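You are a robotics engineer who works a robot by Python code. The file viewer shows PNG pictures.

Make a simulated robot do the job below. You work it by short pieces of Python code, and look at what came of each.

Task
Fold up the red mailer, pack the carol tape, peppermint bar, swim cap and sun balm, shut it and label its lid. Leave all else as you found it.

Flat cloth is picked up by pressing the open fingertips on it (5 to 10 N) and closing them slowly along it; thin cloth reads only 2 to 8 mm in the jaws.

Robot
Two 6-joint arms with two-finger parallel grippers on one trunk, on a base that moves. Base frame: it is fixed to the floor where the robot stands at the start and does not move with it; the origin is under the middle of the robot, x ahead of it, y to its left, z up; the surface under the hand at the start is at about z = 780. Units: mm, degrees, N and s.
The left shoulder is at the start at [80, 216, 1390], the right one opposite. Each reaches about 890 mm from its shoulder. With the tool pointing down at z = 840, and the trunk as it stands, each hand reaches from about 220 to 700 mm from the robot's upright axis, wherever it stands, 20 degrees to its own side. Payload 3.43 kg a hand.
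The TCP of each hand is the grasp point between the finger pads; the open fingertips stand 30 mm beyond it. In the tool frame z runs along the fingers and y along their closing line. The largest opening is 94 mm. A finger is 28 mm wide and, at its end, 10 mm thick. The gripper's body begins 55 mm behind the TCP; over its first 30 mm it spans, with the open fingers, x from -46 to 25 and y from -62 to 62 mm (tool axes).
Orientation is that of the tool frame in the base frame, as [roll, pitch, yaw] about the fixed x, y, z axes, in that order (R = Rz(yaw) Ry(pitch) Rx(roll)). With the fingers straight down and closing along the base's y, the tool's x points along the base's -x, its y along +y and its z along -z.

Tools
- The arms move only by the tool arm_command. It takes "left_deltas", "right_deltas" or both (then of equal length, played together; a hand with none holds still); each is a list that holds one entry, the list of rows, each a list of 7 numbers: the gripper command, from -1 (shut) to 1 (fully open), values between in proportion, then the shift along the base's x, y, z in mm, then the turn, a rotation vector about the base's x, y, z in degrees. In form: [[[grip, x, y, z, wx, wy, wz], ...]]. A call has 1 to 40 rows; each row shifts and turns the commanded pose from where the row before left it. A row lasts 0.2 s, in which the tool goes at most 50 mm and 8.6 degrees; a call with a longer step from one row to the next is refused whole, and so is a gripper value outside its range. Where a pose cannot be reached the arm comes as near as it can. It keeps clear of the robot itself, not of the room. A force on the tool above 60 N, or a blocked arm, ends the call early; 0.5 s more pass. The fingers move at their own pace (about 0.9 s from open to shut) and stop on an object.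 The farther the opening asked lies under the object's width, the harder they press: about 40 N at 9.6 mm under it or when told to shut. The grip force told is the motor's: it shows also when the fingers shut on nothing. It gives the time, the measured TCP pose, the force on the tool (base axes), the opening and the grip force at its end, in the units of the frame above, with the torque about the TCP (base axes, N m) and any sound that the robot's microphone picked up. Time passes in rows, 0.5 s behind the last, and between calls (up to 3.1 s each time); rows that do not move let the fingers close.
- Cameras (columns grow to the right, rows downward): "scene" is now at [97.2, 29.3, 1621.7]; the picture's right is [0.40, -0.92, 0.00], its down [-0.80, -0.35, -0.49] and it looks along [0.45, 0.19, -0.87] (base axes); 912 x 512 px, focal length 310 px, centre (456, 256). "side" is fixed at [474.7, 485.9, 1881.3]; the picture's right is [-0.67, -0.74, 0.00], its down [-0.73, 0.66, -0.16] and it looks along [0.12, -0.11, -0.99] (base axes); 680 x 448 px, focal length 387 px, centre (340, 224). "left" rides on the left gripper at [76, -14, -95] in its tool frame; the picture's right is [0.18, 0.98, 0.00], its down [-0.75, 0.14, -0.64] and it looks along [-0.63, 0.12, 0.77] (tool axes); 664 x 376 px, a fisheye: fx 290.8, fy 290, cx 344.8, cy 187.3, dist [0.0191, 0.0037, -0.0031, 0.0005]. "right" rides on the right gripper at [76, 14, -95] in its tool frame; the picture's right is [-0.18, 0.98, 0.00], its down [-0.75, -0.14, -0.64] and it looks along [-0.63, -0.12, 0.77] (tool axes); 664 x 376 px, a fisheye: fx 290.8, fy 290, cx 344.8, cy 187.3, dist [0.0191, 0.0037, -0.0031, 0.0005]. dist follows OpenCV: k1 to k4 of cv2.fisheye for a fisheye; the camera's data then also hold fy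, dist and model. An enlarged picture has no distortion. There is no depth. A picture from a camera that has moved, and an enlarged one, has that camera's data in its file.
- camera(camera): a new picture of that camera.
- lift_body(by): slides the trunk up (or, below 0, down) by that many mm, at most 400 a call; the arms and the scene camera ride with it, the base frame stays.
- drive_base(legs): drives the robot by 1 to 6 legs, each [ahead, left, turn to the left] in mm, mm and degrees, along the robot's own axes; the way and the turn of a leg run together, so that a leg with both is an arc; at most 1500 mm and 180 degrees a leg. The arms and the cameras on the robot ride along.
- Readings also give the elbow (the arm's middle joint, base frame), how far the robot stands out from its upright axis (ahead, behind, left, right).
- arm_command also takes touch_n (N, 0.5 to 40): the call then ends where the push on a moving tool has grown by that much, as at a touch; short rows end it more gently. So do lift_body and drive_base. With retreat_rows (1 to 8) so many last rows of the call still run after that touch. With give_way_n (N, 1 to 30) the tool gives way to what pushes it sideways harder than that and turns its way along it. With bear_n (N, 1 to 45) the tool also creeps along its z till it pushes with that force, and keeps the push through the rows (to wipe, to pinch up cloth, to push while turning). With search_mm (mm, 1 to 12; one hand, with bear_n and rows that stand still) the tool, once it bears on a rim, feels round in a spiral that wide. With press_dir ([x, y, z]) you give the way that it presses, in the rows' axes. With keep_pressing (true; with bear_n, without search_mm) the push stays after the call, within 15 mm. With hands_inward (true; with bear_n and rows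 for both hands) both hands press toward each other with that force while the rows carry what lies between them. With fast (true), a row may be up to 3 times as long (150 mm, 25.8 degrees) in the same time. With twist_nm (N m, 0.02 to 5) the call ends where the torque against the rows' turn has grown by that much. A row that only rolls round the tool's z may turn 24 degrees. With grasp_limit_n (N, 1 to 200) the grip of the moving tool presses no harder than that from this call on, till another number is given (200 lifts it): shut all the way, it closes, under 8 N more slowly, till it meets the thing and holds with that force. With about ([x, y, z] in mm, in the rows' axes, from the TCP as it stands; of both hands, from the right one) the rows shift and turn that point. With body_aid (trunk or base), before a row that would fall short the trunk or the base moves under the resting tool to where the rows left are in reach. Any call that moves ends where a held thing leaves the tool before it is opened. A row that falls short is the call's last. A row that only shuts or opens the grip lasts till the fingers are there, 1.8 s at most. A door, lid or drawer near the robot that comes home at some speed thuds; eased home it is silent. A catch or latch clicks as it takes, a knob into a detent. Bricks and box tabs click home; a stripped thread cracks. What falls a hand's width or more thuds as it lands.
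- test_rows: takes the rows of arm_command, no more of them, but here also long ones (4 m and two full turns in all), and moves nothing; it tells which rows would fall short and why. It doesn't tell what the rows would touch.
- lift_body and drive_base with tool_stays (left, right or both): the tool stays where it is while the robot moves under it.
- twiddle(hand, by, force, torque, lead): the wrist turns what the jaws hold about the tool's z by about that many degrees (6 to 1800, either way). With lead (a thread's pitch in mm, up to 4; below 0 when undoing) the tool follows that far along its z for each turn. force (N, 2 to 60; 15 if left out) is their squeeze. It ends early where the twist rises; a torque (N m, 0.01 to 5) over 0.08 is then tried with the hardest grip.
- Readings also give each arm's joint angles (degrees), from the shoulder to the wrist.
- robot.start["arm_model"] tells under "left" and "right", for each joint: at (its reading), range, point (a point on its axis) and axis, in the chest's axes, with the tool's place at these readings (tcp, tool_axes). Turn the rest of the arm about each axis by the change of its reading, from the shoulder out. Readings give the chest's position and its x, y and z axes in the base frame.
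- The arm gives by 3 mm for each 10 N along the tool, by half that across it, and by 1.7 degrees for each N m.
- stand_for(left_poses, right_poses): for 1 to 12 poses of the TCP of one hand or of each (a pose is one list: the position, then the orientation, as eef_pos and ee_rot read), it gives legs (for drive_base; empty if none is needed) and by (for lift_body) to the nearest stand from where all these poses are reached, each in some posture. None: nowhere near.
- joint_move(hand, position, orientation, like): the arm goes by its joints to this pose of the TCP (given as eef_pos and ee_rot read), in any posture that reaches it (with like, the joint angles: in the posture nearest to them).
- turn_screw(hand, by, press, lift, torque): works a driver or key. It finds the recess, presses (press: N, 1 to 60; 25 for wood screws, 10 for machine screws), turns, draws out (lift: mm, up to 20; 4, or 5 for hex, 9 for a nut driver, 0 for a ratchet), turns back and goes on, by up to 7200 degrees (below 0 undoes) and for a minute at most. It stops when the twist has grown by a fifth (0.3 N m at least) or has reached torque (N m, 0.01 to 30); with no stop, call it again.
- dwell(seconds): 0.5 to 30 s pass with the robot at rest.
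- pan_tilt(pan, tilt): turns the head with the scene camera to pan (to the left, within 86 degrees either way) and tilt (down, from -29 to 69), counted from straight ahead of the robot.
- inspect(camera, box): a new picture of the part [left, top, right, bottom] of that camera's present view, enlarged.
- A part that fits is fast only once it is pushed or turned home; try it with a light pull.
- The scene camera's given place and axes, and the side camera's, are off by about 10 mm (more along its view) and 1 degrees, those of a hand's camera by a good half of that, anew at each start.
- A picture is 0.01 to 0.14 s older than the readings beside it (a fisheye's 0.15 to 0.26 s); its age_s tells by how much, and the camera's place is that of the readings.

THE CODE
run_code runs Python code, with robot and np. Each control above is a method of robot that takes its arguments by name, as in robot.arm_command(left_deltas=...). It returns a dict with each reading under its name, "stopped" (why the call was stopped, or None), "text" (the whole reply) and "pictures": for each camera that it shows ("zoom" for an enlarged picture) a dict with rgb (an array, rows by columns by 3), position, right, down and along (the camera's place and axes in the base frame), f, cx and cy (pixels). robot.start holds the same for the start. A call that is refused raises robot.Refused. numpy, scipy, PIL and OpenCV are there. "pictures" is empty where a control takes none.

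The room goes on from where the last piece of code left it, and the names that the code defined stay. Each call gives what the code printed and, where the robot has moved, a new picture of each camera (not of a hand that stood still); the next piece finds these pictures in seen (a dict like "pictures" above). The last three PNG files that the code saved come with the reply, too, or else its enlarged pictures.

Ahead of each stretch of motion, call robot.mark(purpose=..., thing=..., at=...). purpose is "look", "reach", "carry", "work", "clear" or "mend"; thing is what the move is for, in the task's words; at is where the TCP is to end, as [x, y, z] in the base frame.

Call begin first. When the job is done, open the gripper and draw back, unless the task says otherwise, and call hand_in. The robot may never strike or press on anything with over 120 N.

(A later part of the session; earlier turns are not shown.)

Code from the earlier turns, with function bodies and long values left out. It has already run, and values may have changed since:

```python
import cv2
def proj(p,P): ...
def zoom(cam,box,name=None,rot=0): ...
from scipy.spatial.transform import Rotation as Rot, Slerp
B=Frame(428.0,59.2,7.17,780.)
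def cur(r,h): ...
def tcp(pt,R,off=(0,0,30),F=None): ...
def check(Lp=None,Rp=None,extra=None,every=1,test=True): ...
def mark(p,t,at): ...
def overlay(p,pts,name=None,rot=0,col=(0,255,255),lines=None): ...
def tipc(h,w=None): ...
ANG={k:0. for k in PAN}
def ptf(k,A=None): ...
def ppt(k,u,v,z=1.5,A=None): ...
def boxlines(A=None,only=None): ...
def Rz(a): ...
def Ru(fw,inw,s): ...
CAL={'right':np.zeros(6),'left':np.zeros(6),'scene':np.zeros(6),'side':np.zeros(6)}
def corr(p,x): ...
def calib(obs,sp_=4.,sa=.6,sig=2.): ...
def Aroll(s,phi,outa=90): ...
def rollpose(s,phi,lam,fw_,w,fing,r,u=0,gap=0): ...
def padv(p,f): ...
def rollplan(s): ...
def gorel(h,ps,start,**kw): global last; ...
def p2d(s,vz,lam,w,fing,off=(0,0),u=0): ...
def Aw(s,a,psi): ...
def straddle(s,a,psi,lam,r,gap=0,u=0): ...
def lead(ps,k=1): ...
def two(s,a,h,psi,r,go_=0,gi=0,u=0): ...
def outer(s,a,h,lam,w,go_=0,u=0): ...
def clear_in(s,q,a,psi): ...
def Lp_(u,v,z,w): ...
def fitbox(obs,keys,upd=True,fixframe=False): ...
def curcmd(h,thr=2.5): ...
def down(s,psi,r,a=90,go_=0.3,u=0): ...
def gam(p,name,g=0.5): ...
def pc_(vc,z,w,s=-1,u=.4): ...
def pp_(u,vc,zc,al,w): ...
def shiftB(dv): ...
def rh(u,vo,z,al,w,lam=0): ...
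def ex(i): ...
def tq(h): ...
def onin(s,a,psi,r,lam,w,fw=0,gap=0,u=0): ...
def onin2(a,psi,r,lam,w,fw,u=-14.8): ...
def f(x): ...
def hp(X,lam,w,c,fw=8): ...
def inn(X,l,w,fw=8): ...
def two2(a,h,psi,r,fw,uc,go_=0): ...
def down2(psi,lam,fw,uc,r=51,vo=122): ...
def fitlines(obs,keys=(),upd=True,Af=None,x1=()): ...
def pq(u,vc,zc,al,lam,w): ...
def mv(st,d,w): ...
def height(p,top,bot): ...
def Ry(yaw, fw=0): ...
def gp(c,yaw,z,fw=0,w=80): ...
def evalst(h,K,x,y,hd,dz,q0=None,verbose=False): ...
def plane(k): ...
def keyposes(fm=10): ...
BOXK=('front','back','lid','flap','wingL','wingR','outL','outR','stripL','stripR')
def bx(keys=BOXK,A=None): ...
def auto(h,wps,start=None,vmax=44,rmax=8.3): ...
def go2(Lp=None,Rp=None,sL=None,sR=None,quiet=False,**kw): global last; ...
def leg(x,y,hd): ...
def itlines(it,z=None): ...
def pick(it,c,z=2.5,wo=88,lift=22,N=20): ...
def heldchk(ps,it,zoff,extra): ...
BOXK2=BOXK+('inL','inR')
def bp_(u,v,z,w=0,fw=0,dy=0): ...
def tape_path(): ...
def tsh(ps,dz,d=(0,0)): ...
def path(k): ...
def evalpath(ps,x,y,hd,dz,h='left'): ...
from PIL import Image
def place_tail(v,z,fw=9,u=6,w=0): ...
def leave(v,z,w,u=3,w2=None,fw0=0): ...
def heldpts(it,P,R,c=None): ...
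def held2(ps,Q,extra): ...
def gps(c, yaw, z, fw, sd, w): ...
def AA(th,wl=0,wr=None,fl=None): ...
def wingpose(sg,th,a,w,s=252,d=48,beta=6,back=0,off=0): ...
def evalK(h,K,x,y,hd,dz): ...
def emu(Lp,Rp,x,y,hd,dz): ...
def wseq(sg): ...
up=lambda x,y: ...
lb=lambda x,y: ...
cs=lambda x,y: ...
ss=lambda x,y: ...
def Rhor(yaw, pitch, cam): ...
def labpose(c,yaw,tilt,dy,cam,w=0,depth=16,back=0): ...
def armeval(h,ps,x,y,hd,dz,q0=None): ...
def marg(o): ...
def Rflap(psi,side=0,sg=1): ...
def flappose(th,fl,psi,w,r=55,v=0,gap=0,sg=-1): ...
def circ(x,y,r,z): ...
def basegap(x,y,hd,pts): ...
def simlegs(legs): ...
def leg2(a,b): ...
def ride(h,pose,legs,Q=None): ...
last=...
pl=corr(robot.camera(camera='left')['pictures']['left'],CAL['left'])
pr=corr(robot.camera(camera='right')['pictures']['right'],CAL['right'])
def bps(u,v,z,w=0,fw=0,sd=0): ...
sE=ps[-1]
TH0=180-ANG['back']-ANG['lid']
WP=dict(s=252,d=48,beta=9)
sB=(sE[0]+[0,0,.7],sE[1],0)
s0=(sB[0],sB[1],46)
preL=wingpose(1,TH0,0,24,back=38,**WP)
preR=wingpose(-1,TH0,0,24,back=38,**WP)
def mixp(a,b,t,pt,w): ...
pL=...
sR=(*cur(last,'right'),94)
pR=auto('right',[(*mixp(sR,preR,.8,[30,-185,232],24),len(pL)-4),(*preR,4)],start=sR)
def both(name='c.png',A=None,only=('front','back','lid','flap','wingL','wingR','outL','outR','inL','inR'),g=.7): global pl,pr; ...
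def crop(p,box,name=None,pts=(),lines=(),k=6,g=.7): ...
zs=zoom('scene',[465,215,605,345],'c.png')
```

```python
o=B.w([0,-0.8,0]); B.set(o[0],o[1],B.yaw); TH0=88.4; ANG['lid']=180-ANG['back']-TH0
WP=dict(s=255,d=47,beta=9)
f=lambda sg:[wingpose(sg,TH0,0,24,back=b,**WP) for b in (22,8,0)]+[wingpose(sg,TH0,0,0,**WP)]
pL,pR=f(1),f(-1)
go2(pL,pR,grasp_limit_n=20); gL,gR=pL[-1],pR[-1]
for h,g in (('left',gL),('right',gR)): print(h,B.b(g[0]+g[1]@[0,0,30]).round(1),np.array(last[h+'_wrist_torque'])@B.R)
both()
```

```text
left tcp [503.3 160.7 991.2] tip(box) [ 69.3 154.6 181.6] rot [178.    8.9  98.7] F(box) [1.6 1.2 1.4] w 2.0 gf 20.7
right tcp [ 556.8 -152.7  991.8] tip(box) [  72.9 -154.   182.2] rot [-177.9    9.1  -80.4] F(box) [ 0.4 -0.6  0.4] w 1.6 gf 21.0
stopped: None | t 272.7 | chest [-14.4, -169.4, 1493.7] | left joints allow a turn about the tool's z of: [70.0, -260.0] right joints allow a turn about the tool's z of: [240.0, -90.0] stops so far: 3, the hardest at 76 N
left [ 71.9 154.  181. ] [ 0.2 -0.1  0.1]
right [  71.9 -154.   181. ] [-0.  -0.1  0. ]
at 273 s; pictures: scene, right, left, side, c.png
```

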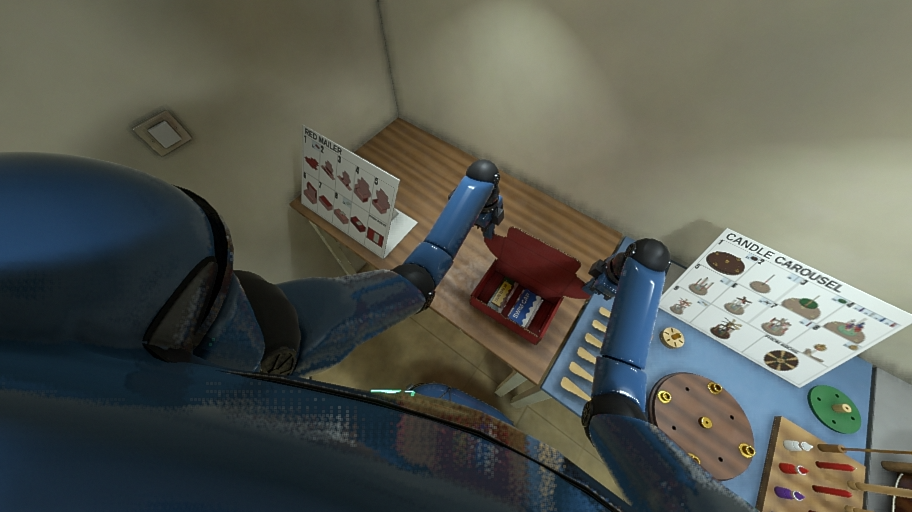

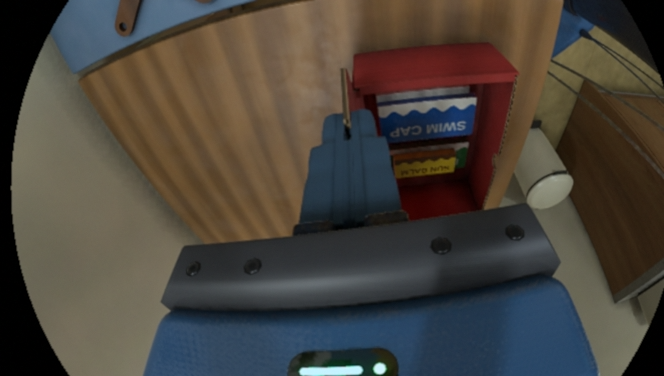

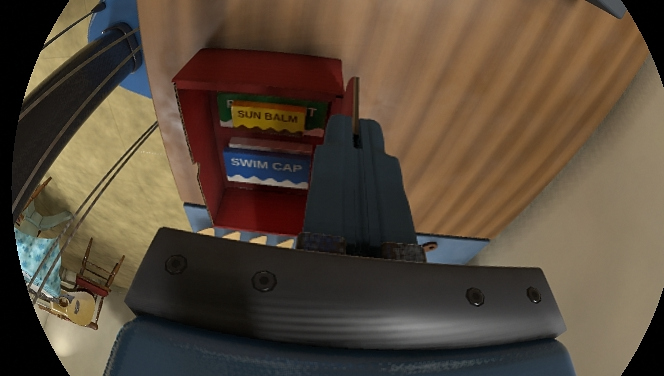

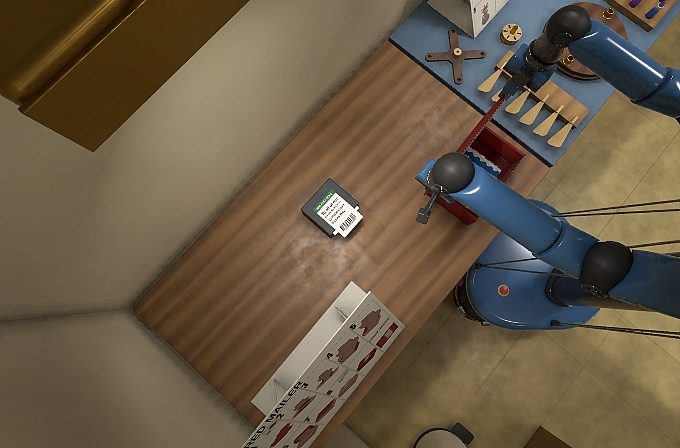

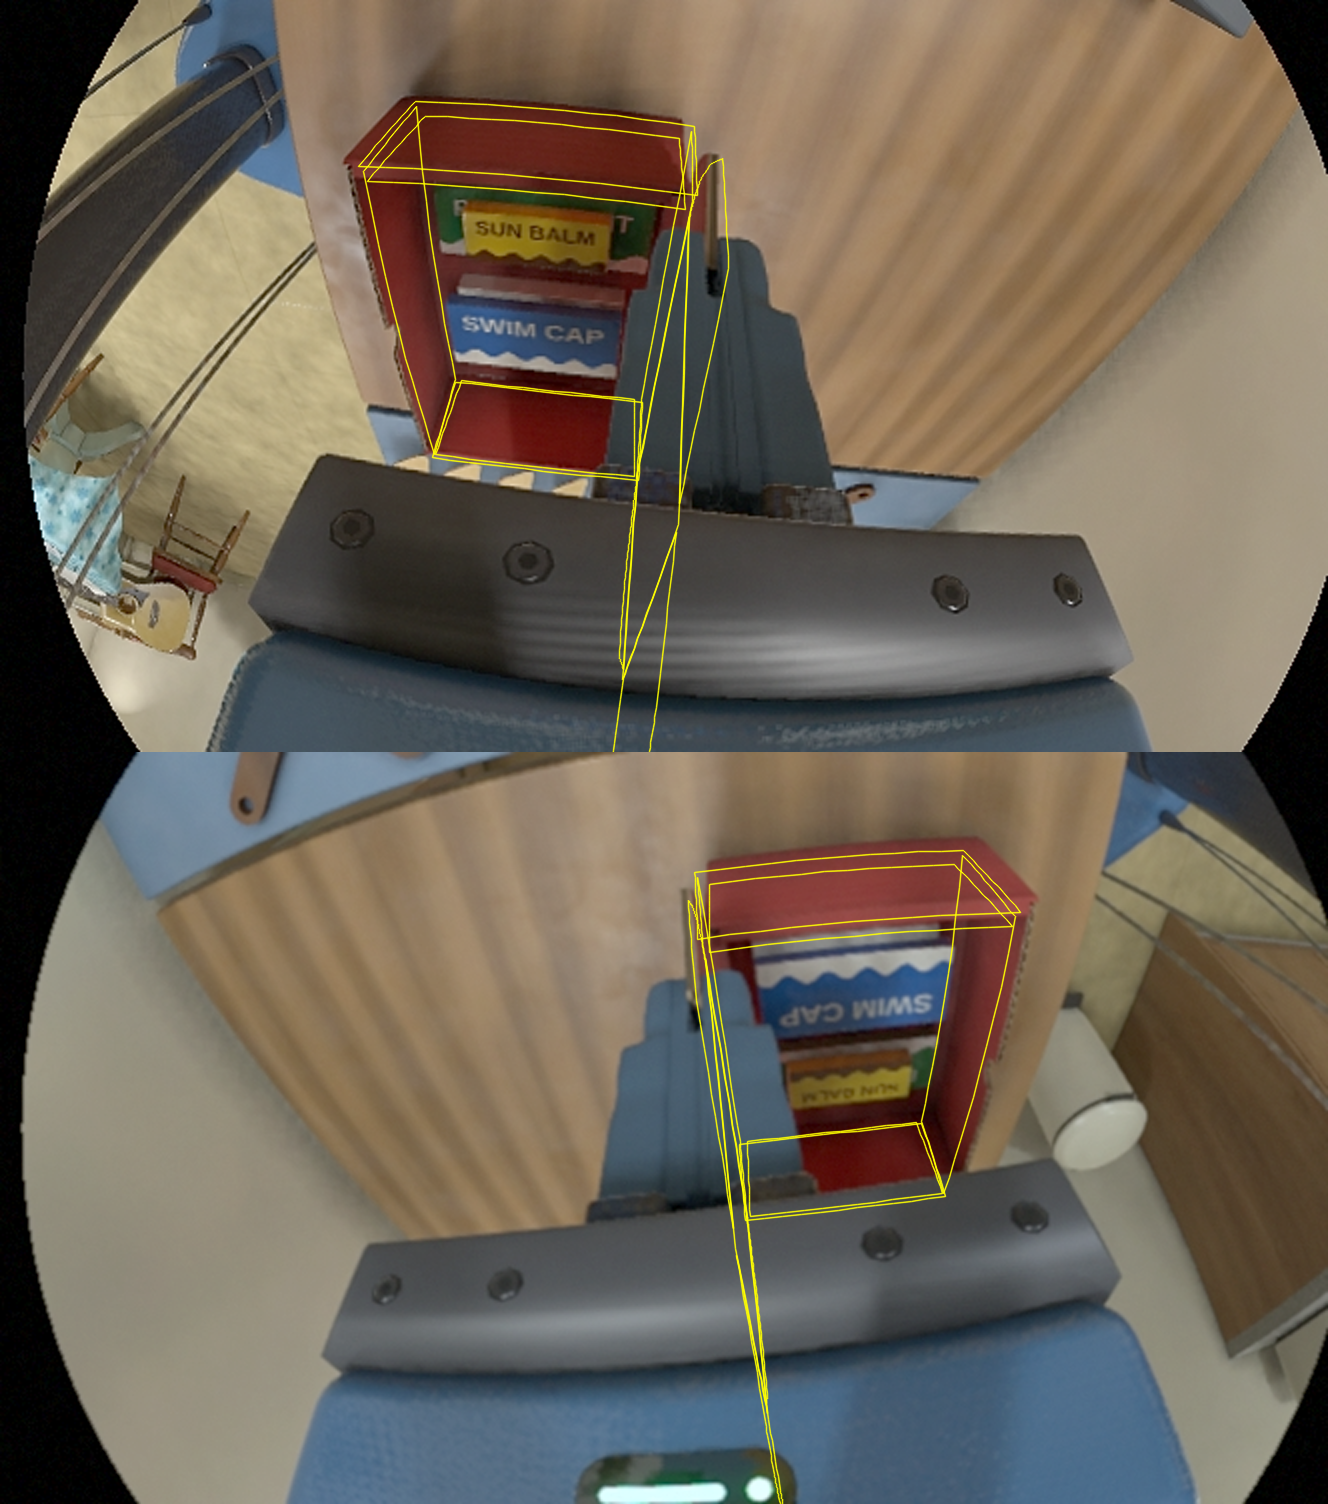

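```python
zs2=zoom('scene',[465,215,605,345]); zd=zoom('side',[415,120,535,235])
L=boxlines(only=('front','back','lid','flap','wingL','wingR','outL','outR'))
a=overlay(zs,[],None,lines=L); b=overlay(zs2,[],None,lines=L)
Image.fromarray((255*(np.vstack([a,b])/255)**.7).astype(np.uint8)).resize((1368,1536)).save('a.png')
Image.fromarray((255*(overlay(zd,[],None,lines=L)/255)**.7).astype(np.uint8)).resize((1360,896)).save('b.png')
print(zs['position'],zs2['position'])
```

```text
[  67.4 -111.7 1725.5] [  67.3 -111.7 1725.6]
at 273 s; pictures: a.png, b.png
```

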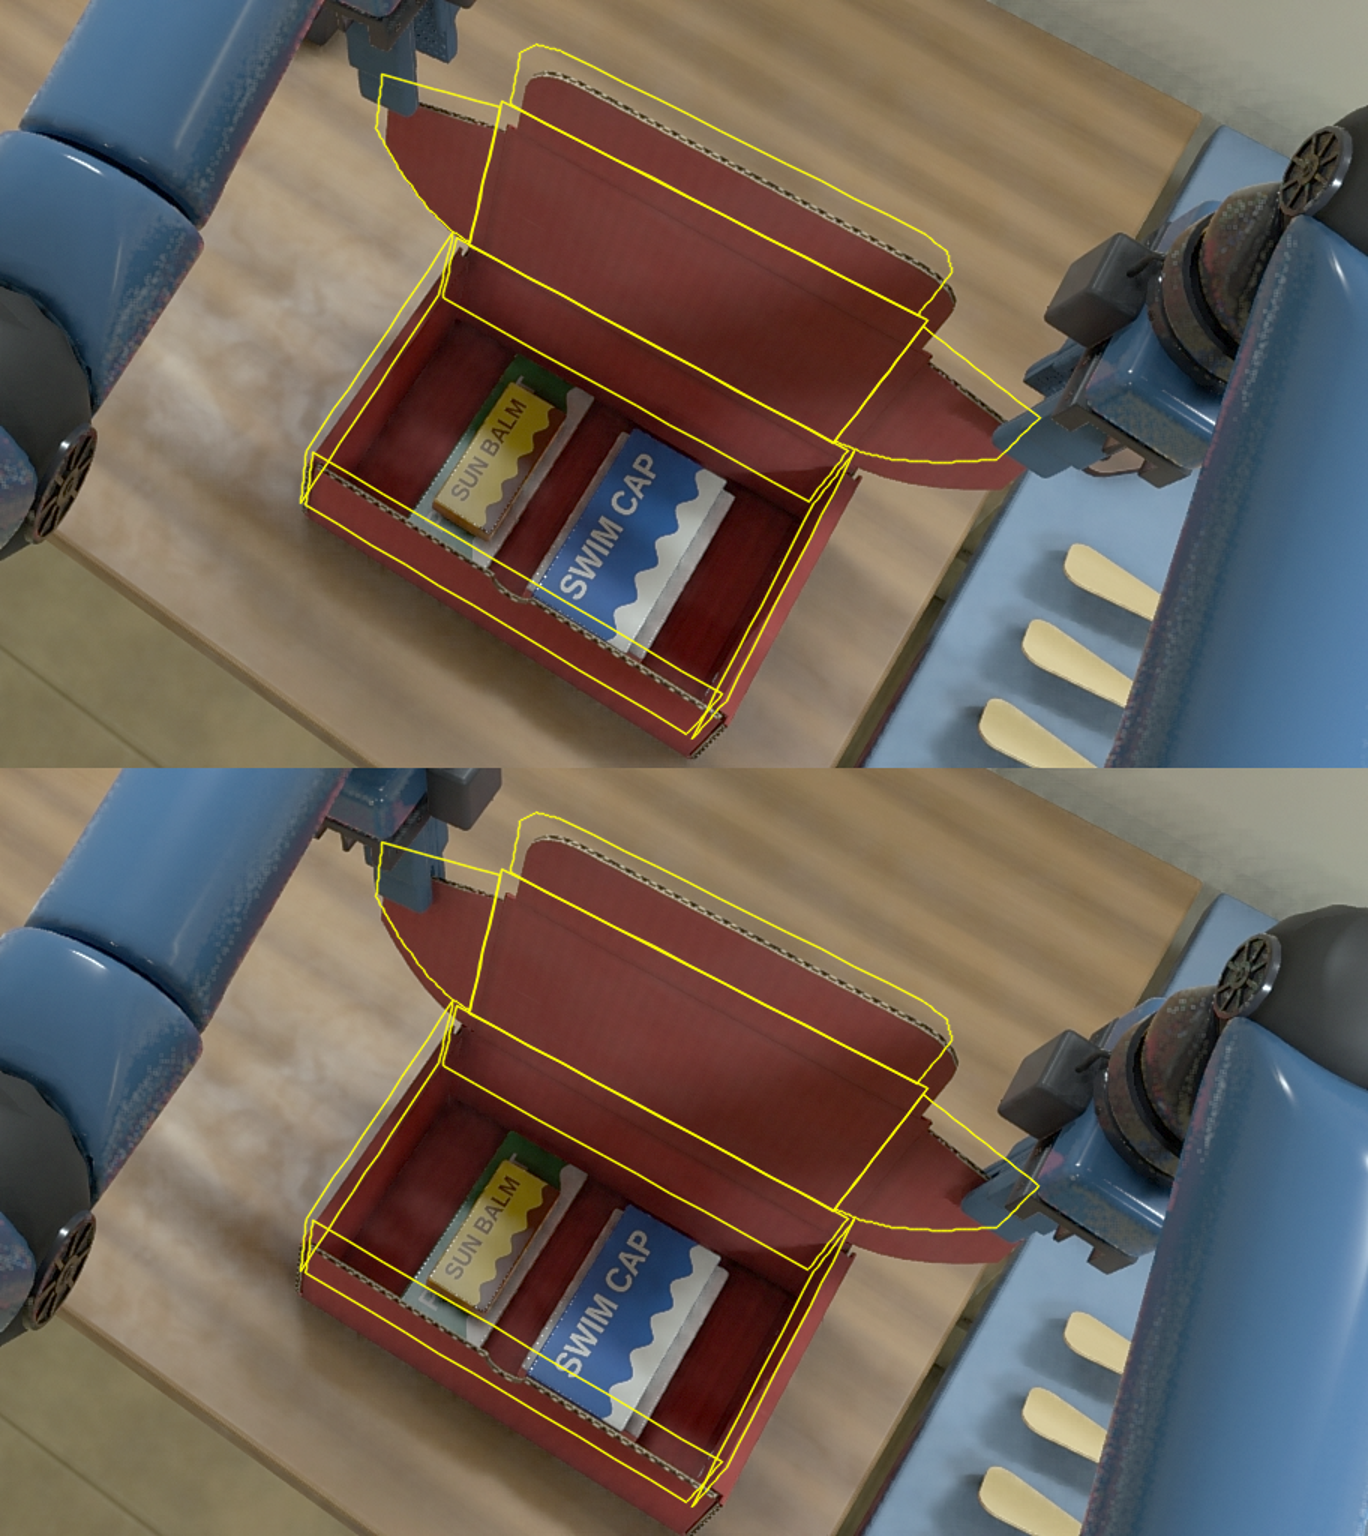

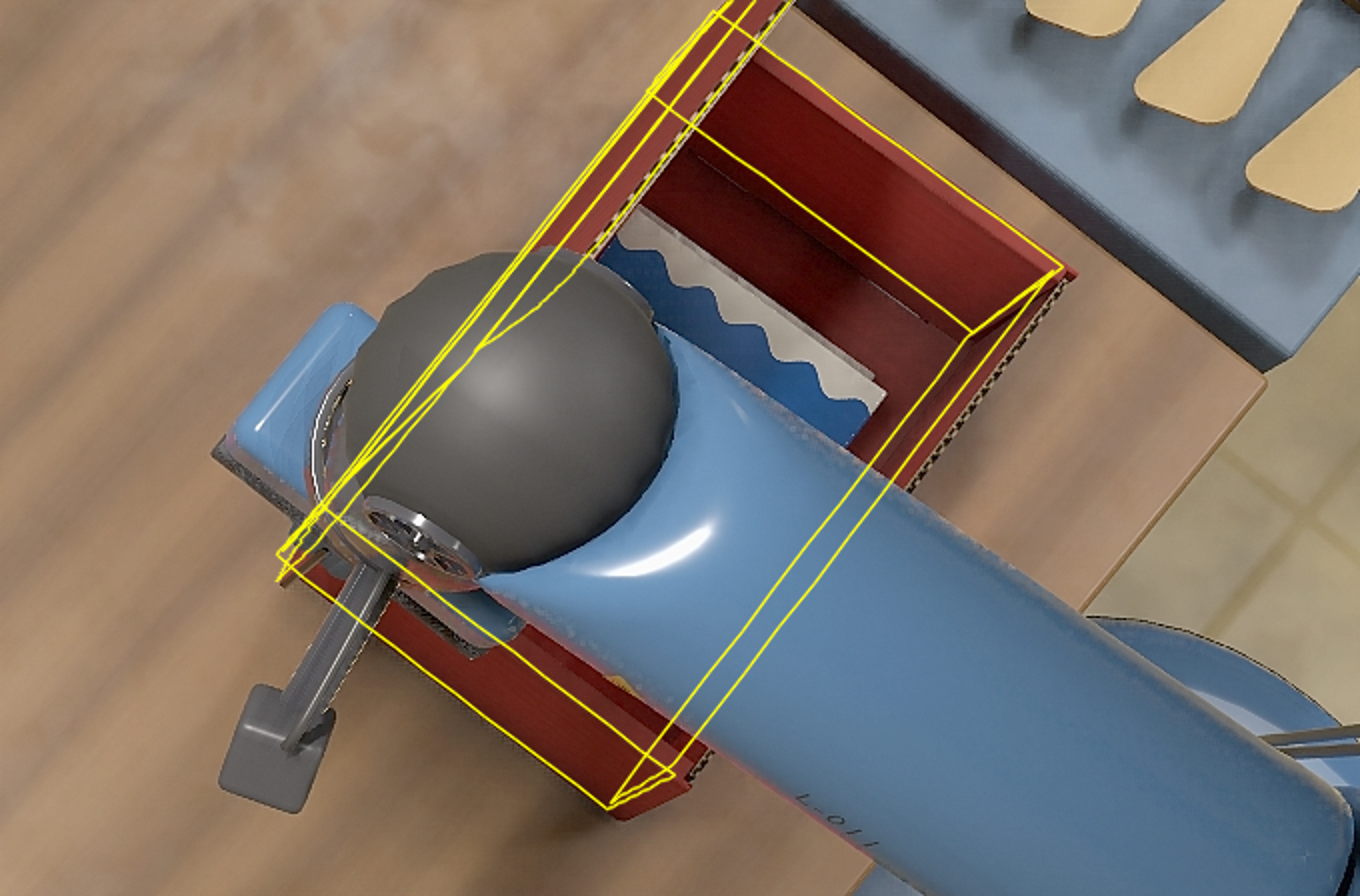

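```python
o=B.w([-6.3,0,0]); B.set(o[0],o[1],B.yaw+.3); TH0=91.3; ANG['lid']=180-ANG['back']-TH0
def wT(sg,th,a):
    R,t=ptf('wingL' if sg>0 else 'wingR',AA(th,a)); return B.R@R,B.w(t)
def grab(sg,h,th,a):
    P,R=cur(last,h); Rw,tw=wT(sg,th,a); return Rw.T@(P-tw),Rw.T@R
GW={1:grab(1,'left',TH0,0),-1:grab(-1,'right',TH0,0)}
for sg in (1,-1): print((GW[sg][0]+GW[sg][1]@[0,0,30]).round(1),GW[sg][1][:,2].round(3))
def wp(sg,th,a,w=0,back=0):
    Rw,tw=wT(sg,th,a); R=Rw@GW[sg][1]; return (Rw@GW[sg][0]+tw-back*R[:,2],R,w)
seq=[(91.3,4),(91,11),(90.6,19),(90.2,27),(89.8,35),(89.4,43),(89,51),(88.5,59),(88,67),(87.3,75),(86.5,83),(85,90),(82,95),(78,96),(73,96),(68,96),(62,96),(56,96),(51,96),(47,96),(45,96)]
pL=[wp(1,*s) for s in seq]; pR=[wp(-1,*s) for s in seq]
check(pL,pR,extra=lambda i:bx(('front','back','lid','flap','stripL','stripR'),AA(*seq[i])))
```

```text
[255.6 154.2   2.4] [-1.  -0.2 -0.1]
[ 256.3 -154.4    0.5] [-1.   0.2 -0.1]
left n 21 ikerr 0.0 qmin [-23.8 -17.6   0.   73.  -32.6 -96.8 -90.6] qmax [ -3.8  25.6   0.  103.8   8.9 -30.4  43. ] dq 10.3 step 15.3 8.0
   {'lid': (32, 12), 'flap': (8, 20), 'stripL': (30, 20)}
right n 21 ikerr 0.0 qmin [-43.2 -14.4   0.   88.2 -54.  -99.2 -72.6] qmax [ -2.8  15.5   0.  104.5   8.2 -57.4  81.9] dq 9.6 step 15.4 8.0
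   {'lid': (33, 20), 'flap': (8, 20), 'stripR': (30, 20)}
   hands apart 63 at 14
    every row is in reach
at 273 s; pictures: scene, side
```

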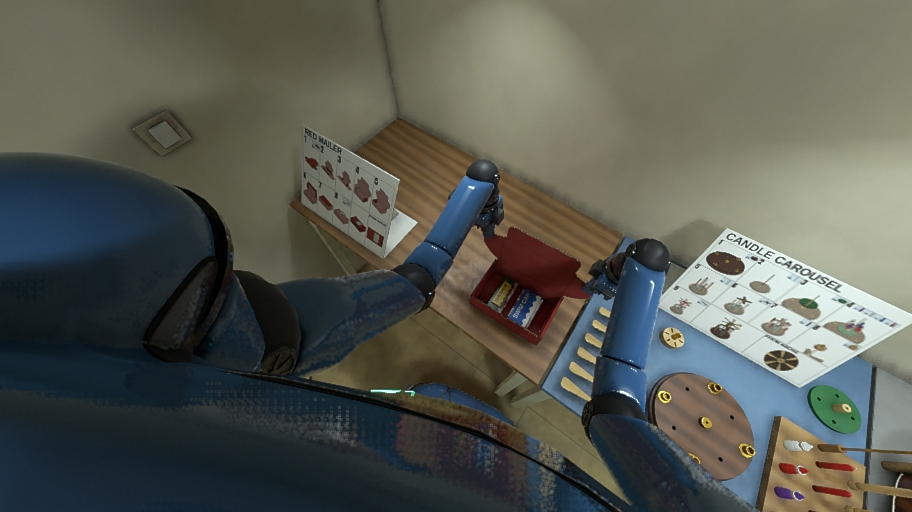

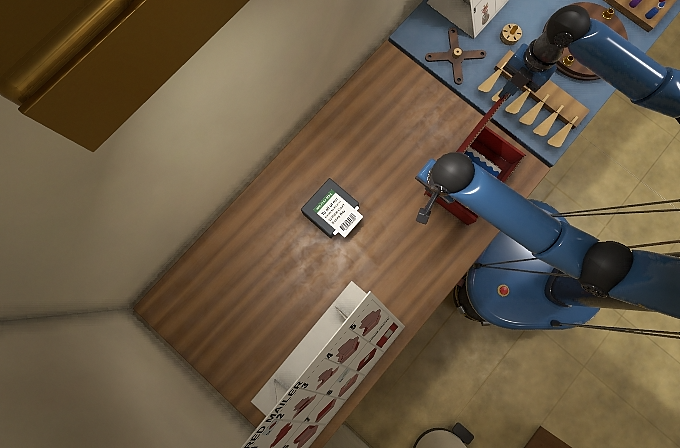

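```python
mark('work','lid wings of the red mailer',pL[-1][0])
go2(pL[:13],pR[:13],sL=(*cur(last,'left'),0),sR=(*cur(last,'right'),0))
for h,g in (('left',pL[12]),('right',pR[12])): print(h,B.b(g[0]+g[1]@[0,0,30]).round(1),np.array(last[h+'_wrist_torque'])@B.R)
both(A=AA(*seq[12]))
zs3=zoom('scene',[450,215,605,345],'a.png')
```

```text
left tcp [442.7  90.7 981.8] tip(box) [ 12.8 101.4 173.1] rot [ 177.9   16.8 -166.1] F(box) [-0.1  4.8  0.5] w 2.4 gf 23.7
right tcp [ 473.7 -109.8  983.3] tip(box) [  10.8 -105.1  174.6] rot [-178.1   16.9 -175.7] F(box) [ 0.3 -5.6 -0.6] w 2.8 gf 22.1
stopped: None | t 275.8 | chest [-16.4, -170.6, 1493.4] | left joints allow a turn about the tool's z of: [180.0, -160.0] right joints allow a turn about the tool's z of: [130.0, -200.0] stops so far: 3, the hardest at 76 N
left [ 13.5 102.  174. ] [-0.3  0.1  0.1]
right [  13.  -103.9  174.6] [ 0.4 -0.1 -0.1]
at 276 s; pictures: scene, right, left, side, c.png, a.png
```

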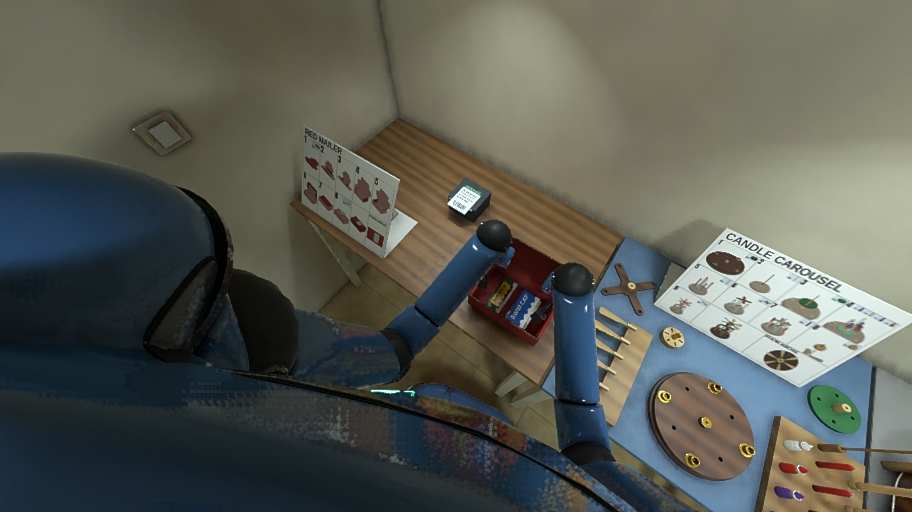

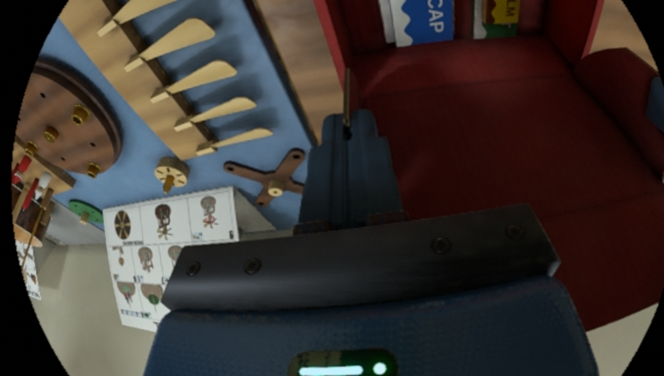

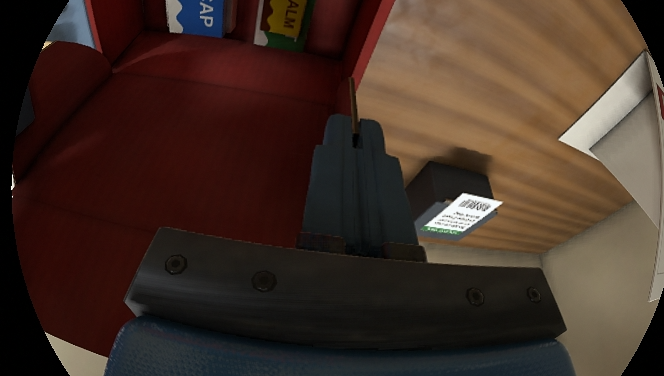

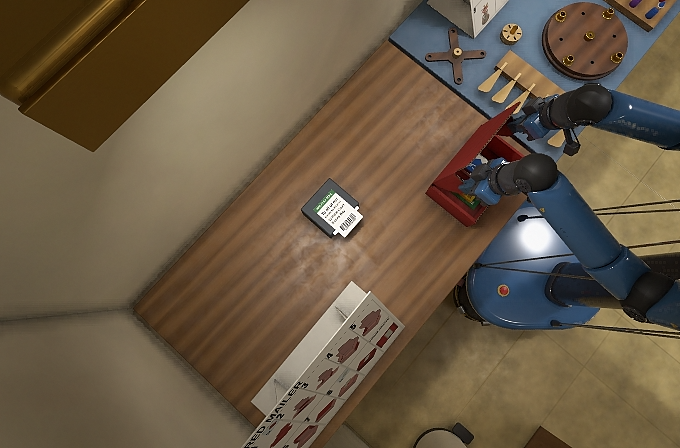

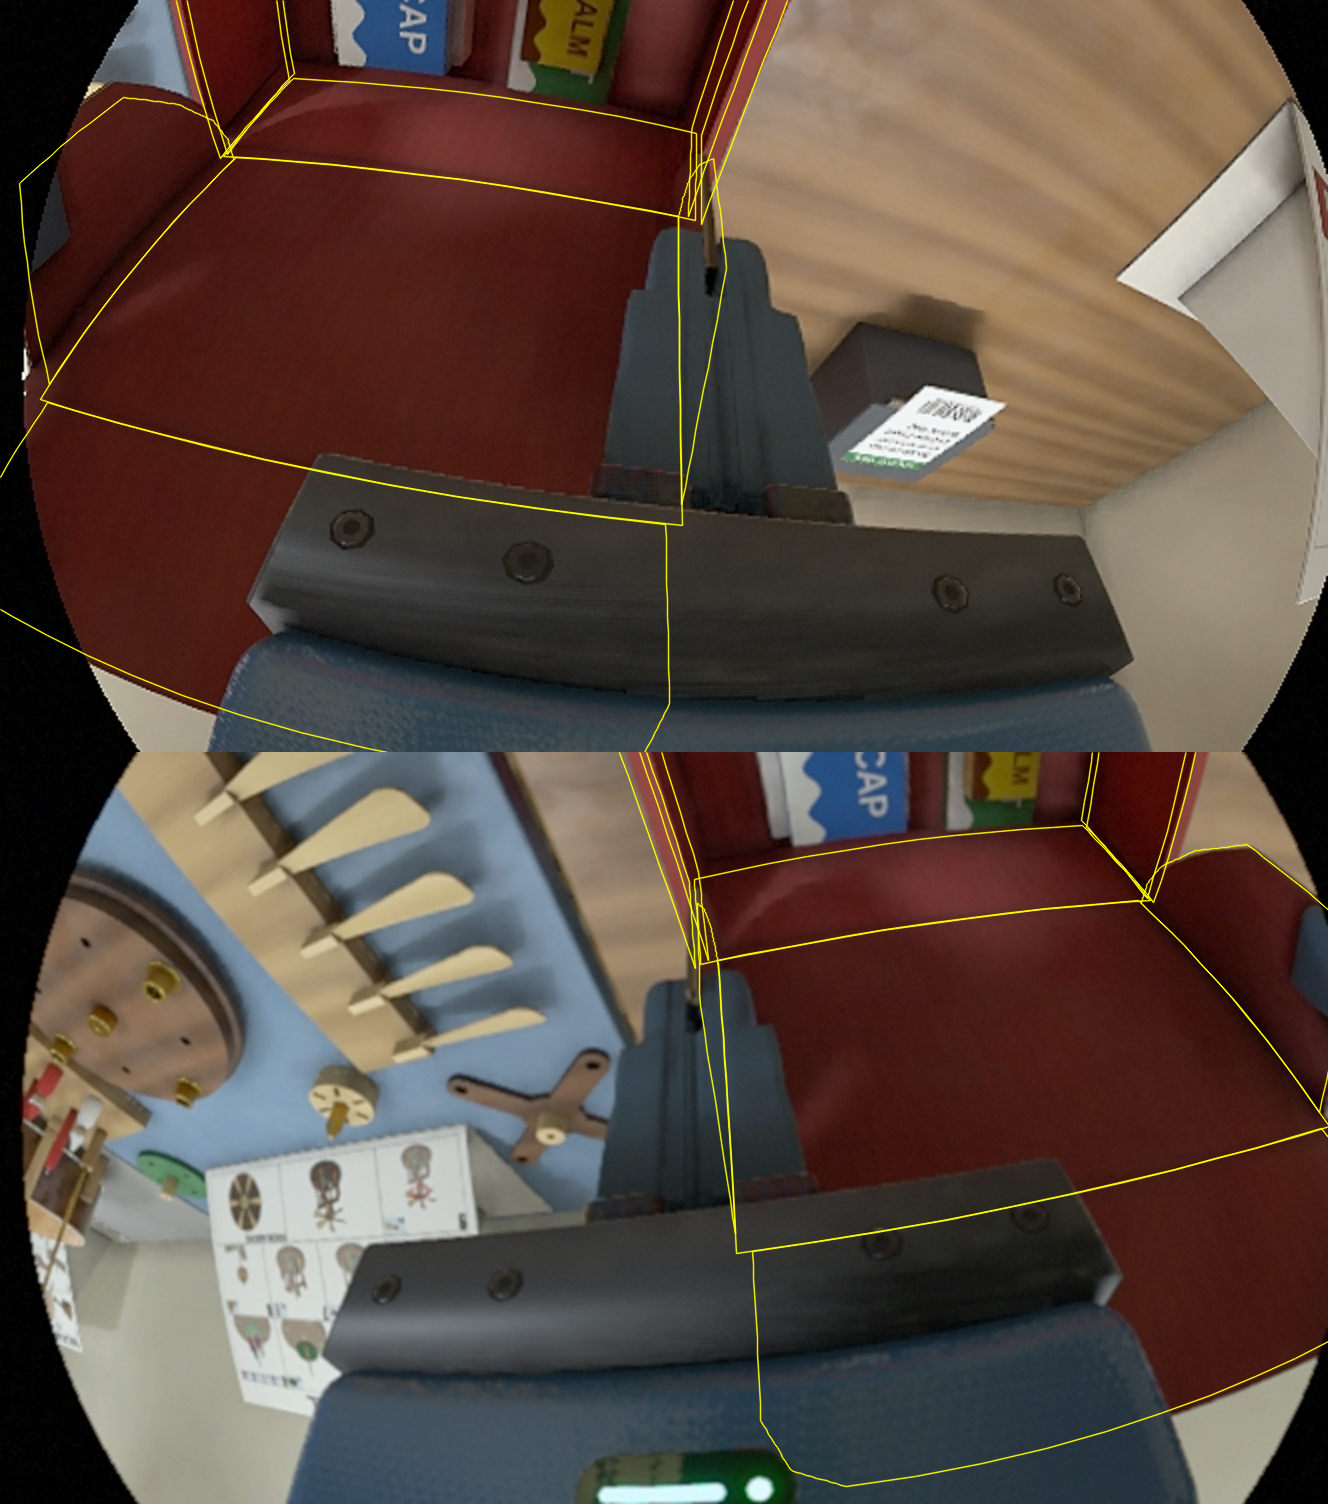

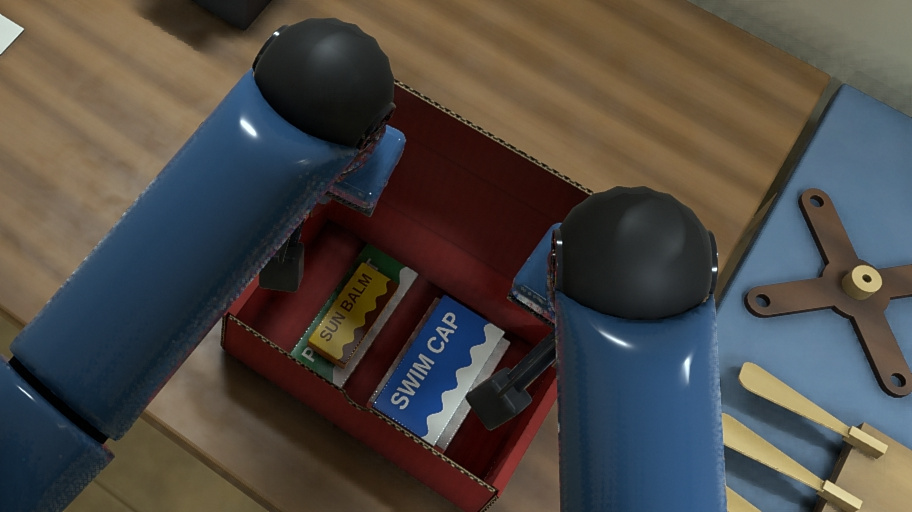

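```python
go2(pL[13:],pR[13:],sL=pL[12],sR=pR[12])
for h,g in (('left',pL[-1]),('right',pR[-1])): print(h,B.b(g[0]+g[1]@[0,0,30]).round(1),np.array(last[h+'_wrist_torque'])@B.R)
both(A=AA(*seq[-1]))
zs3=zoom('scene',[450,215,605,345],'a.png'); zd=zoom('side',[415,120,535,235])
Image.fromarray((255*(overlay(zd,[],None,lines=boxlines(AA(*seq[-1]),only=('front','back','lid','flap','wingL','outL','outR')))/255)**.7).astype(np.uint8)).resize((1360,896)).save('b.png')
```

```text
left tcp [380.   80.  911.6] tip(box) [-35.3 101.2 113.8] rot [-175.9   53.6 -160.8] F(box) [-0.   5.3  0.5] w 2.8 gf 21.6
right tcp [ 412.6 -117.1  915.5] tip(box) [ -34.9 -102.5  118.1] rot [175.3  54.4 179. ] F(box) [ 0.7 -5.2  5.9] w 2.3 gf 21.8
stopped: None | t 277.8 | chest [-16.3, -170.2, 1493.5] | left joints allow a turn about the tool's z of: [210.0, -130.0] right joints allow a turn about the tool's z of: [90.0, -250.0] stops so far: 3, the hardest at 76 N
left [-34.  101.2 117.1] [-0.4 -0.1  0. ]
right [ -34.7 -103.1  117.3] [ 0.3 -0.4  0. ]
at 278 s; pictures: scene, right, left, side, c.png, a.png, b.png
```

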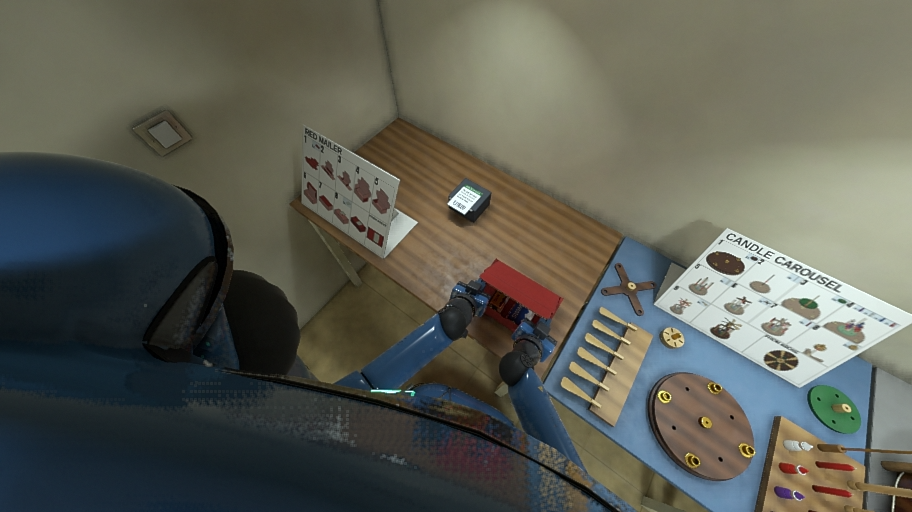

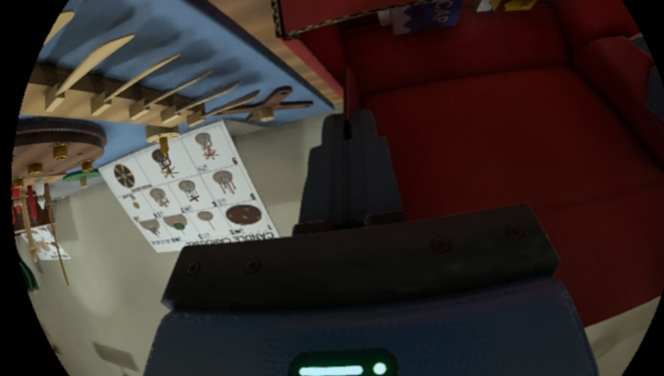

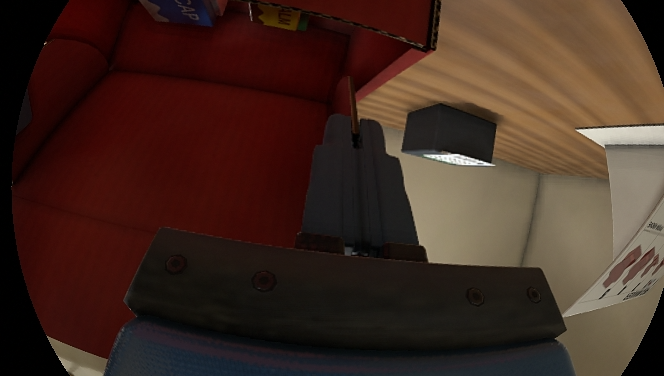

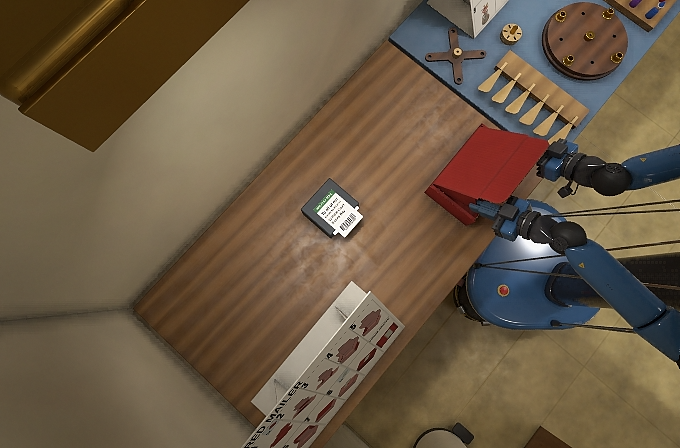

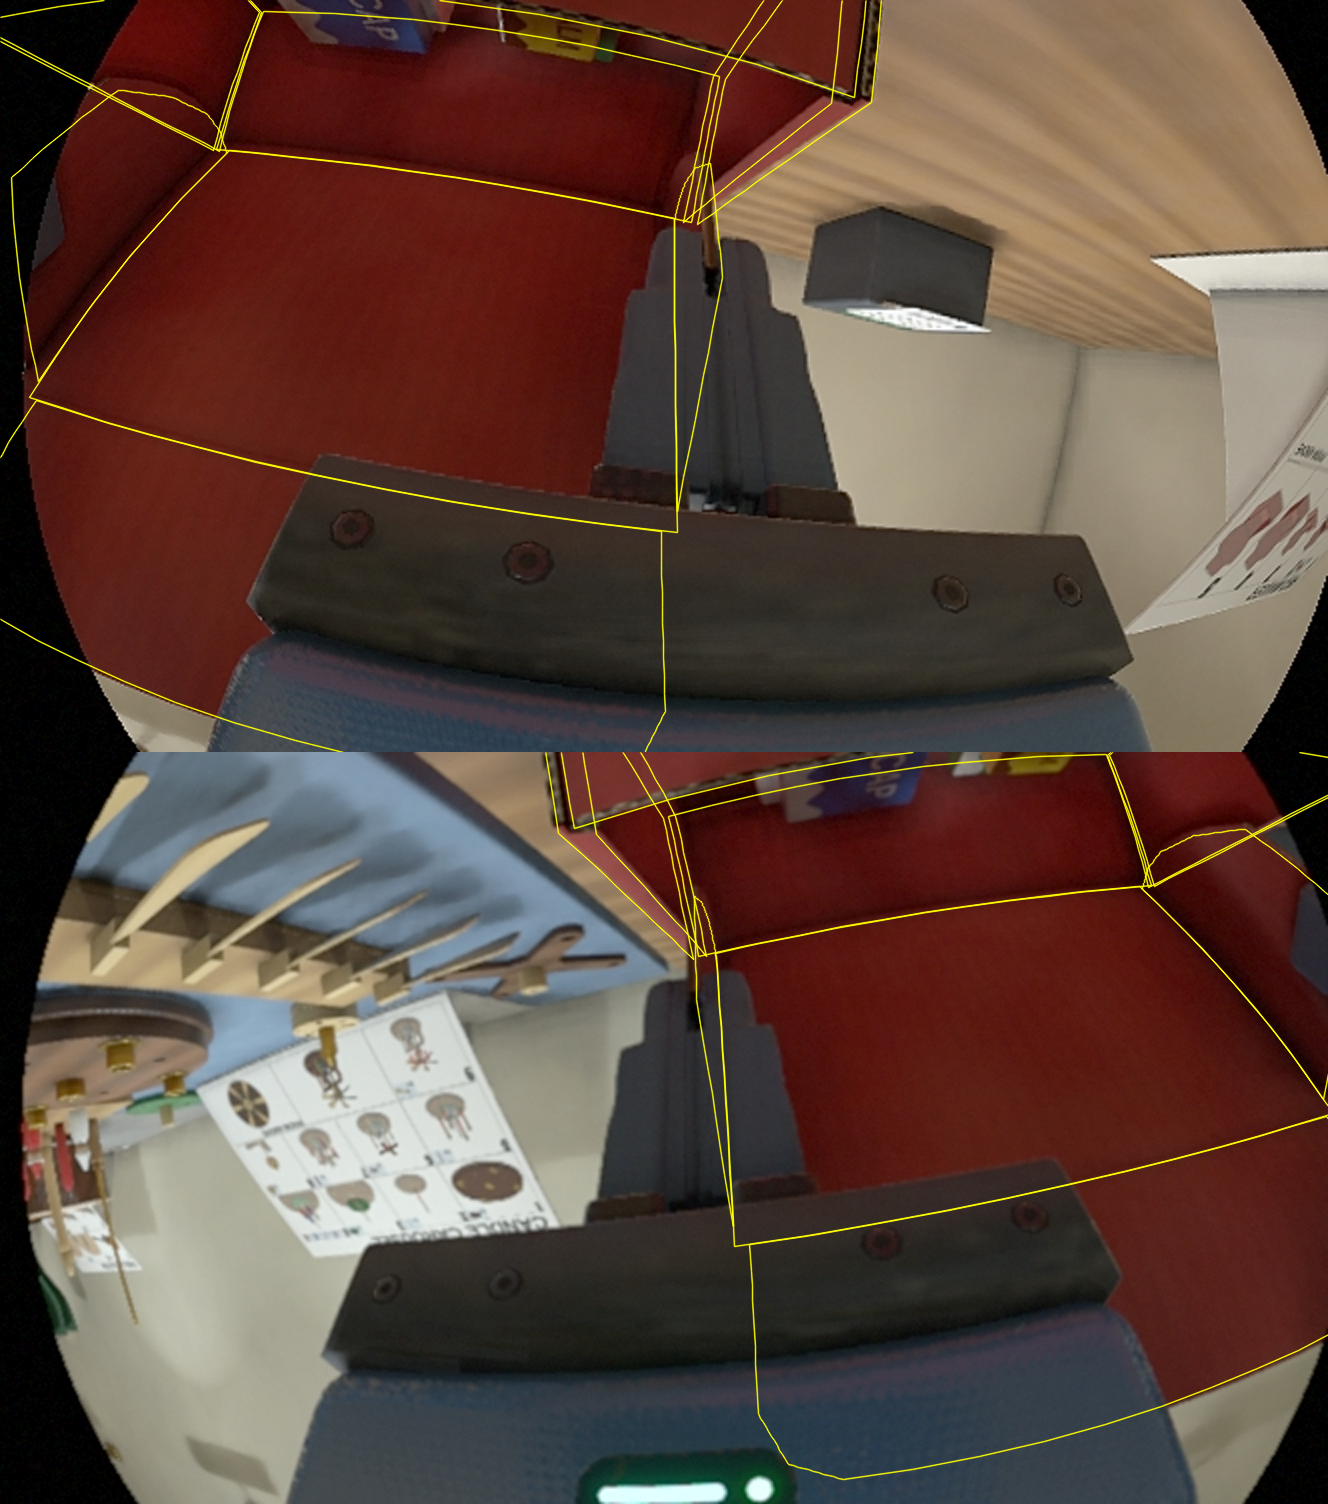

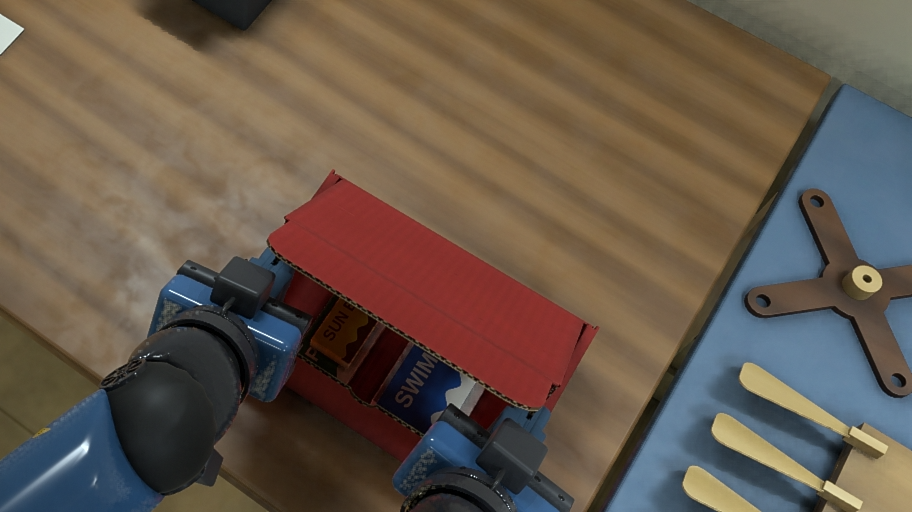

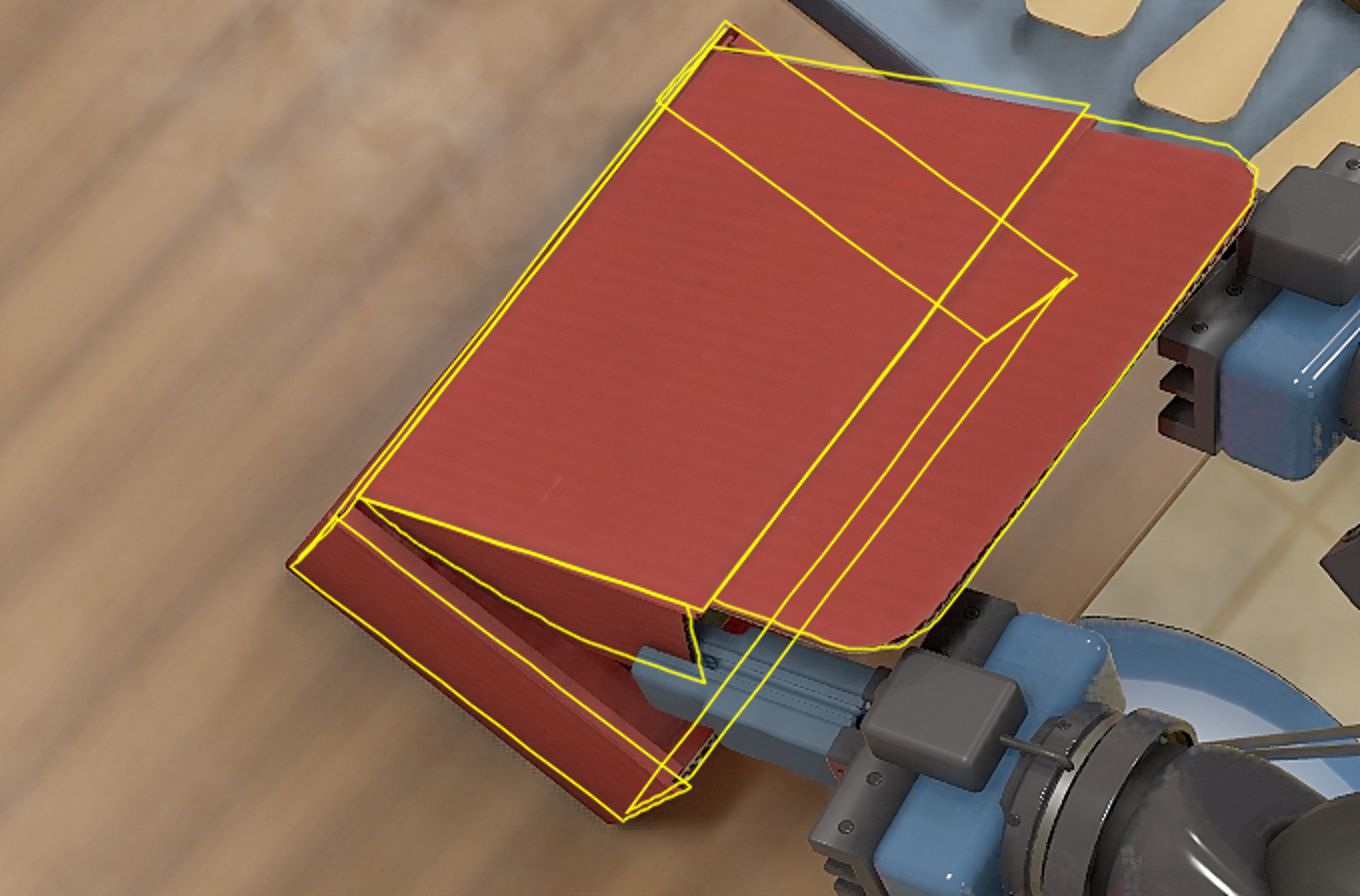

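```python
A45=AA(45.5,89.5,89.5,4); V0=-40
cL,cR=pL[-1],pR[-1]
s0L=(cL[0],cL[1],21); s0R=(cR[0],cR[1],21)
bk=lambda p,d,w,dv=0:(p[0]-d*p[1][:,2]+B.R@[0,dv,0],p[1],w)
hov=flappose(45.5,4,12,67,r=56,v=V0,gap=24,sg=1)
print(B.b(hov[0]+hov[1]@[0,0,30]).round(0))
qL=auto('left',[bk(s0L,36,21,2),mixp(s0L,hov,.2,[-88,135,160],24),mixp(s0L,hov,.6,[-100,130,215],40),mixp(s0L,hov,.92,[-60,60,262],62),hov],start=s0L)
Rb=Ru(0,48,-1); bs=(tcp([93.5,-68,48],Rb),Rb,0)
wR=[bk(s0R,36,21,-2),mixp(s0R,bs,.15,[-68,-150,142],16),mixp(s0R,bs,.6,[20,-170,125],4),mixp(s0R,bs,.97,[100,-115,92],0),(tcp([99,-76,55],Rb),Rb,0),bs]
qR=auto('right',wR,start=s0R)
print(len(qL),len(qR))
check([s0L]+qL,[s0R]+qR,extra=bx(BOXK,A45))
```

```text
[-20. -40. 243.]
16 17
left n 17 ikerr 0.0 qmin [ -34.9  -26.5    0.    95.7  -32.6 -106.9  -70.7] qmax [ -4.2  12.8   0.  127.2  10.7 -30.3  43.4] dq 23.7 step 47.5 8.3
   {'lid': (32, 0), 'flap': (9, 0), 'wingL': (2, 0), 'outL': (31, 0), 'stripL': (30, 0)}
right n 18 ikerr 8.3 qmin [ -48.7  -29.7    0.    12.5  -53.9  -73.9 -119.8] qmax [ 15.6  37.7   0.  108.5  57.7 -26.9  82.4] dq 39.0 step 35.9 7.3
   {'blades': (18, 17), 'table': (38, 17), 'back': (3, 17), 'lid': (4, 17), 'flap': (10, 0), 'wingR': (4, 0), 'outR': (2, 17), 'stripR': (5, 17)}
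   hands apart 61 at 1
    right hand would fall short: row 17 (row 17: the arm is stretched; short by 4.0 mm and 0.0 degrees; the last pose is in reach with the trunk moved by -100.0 mm; with body_aid the robot looks for a place from which the rows are in reach)
at 278 s; pictures: scene, side
```

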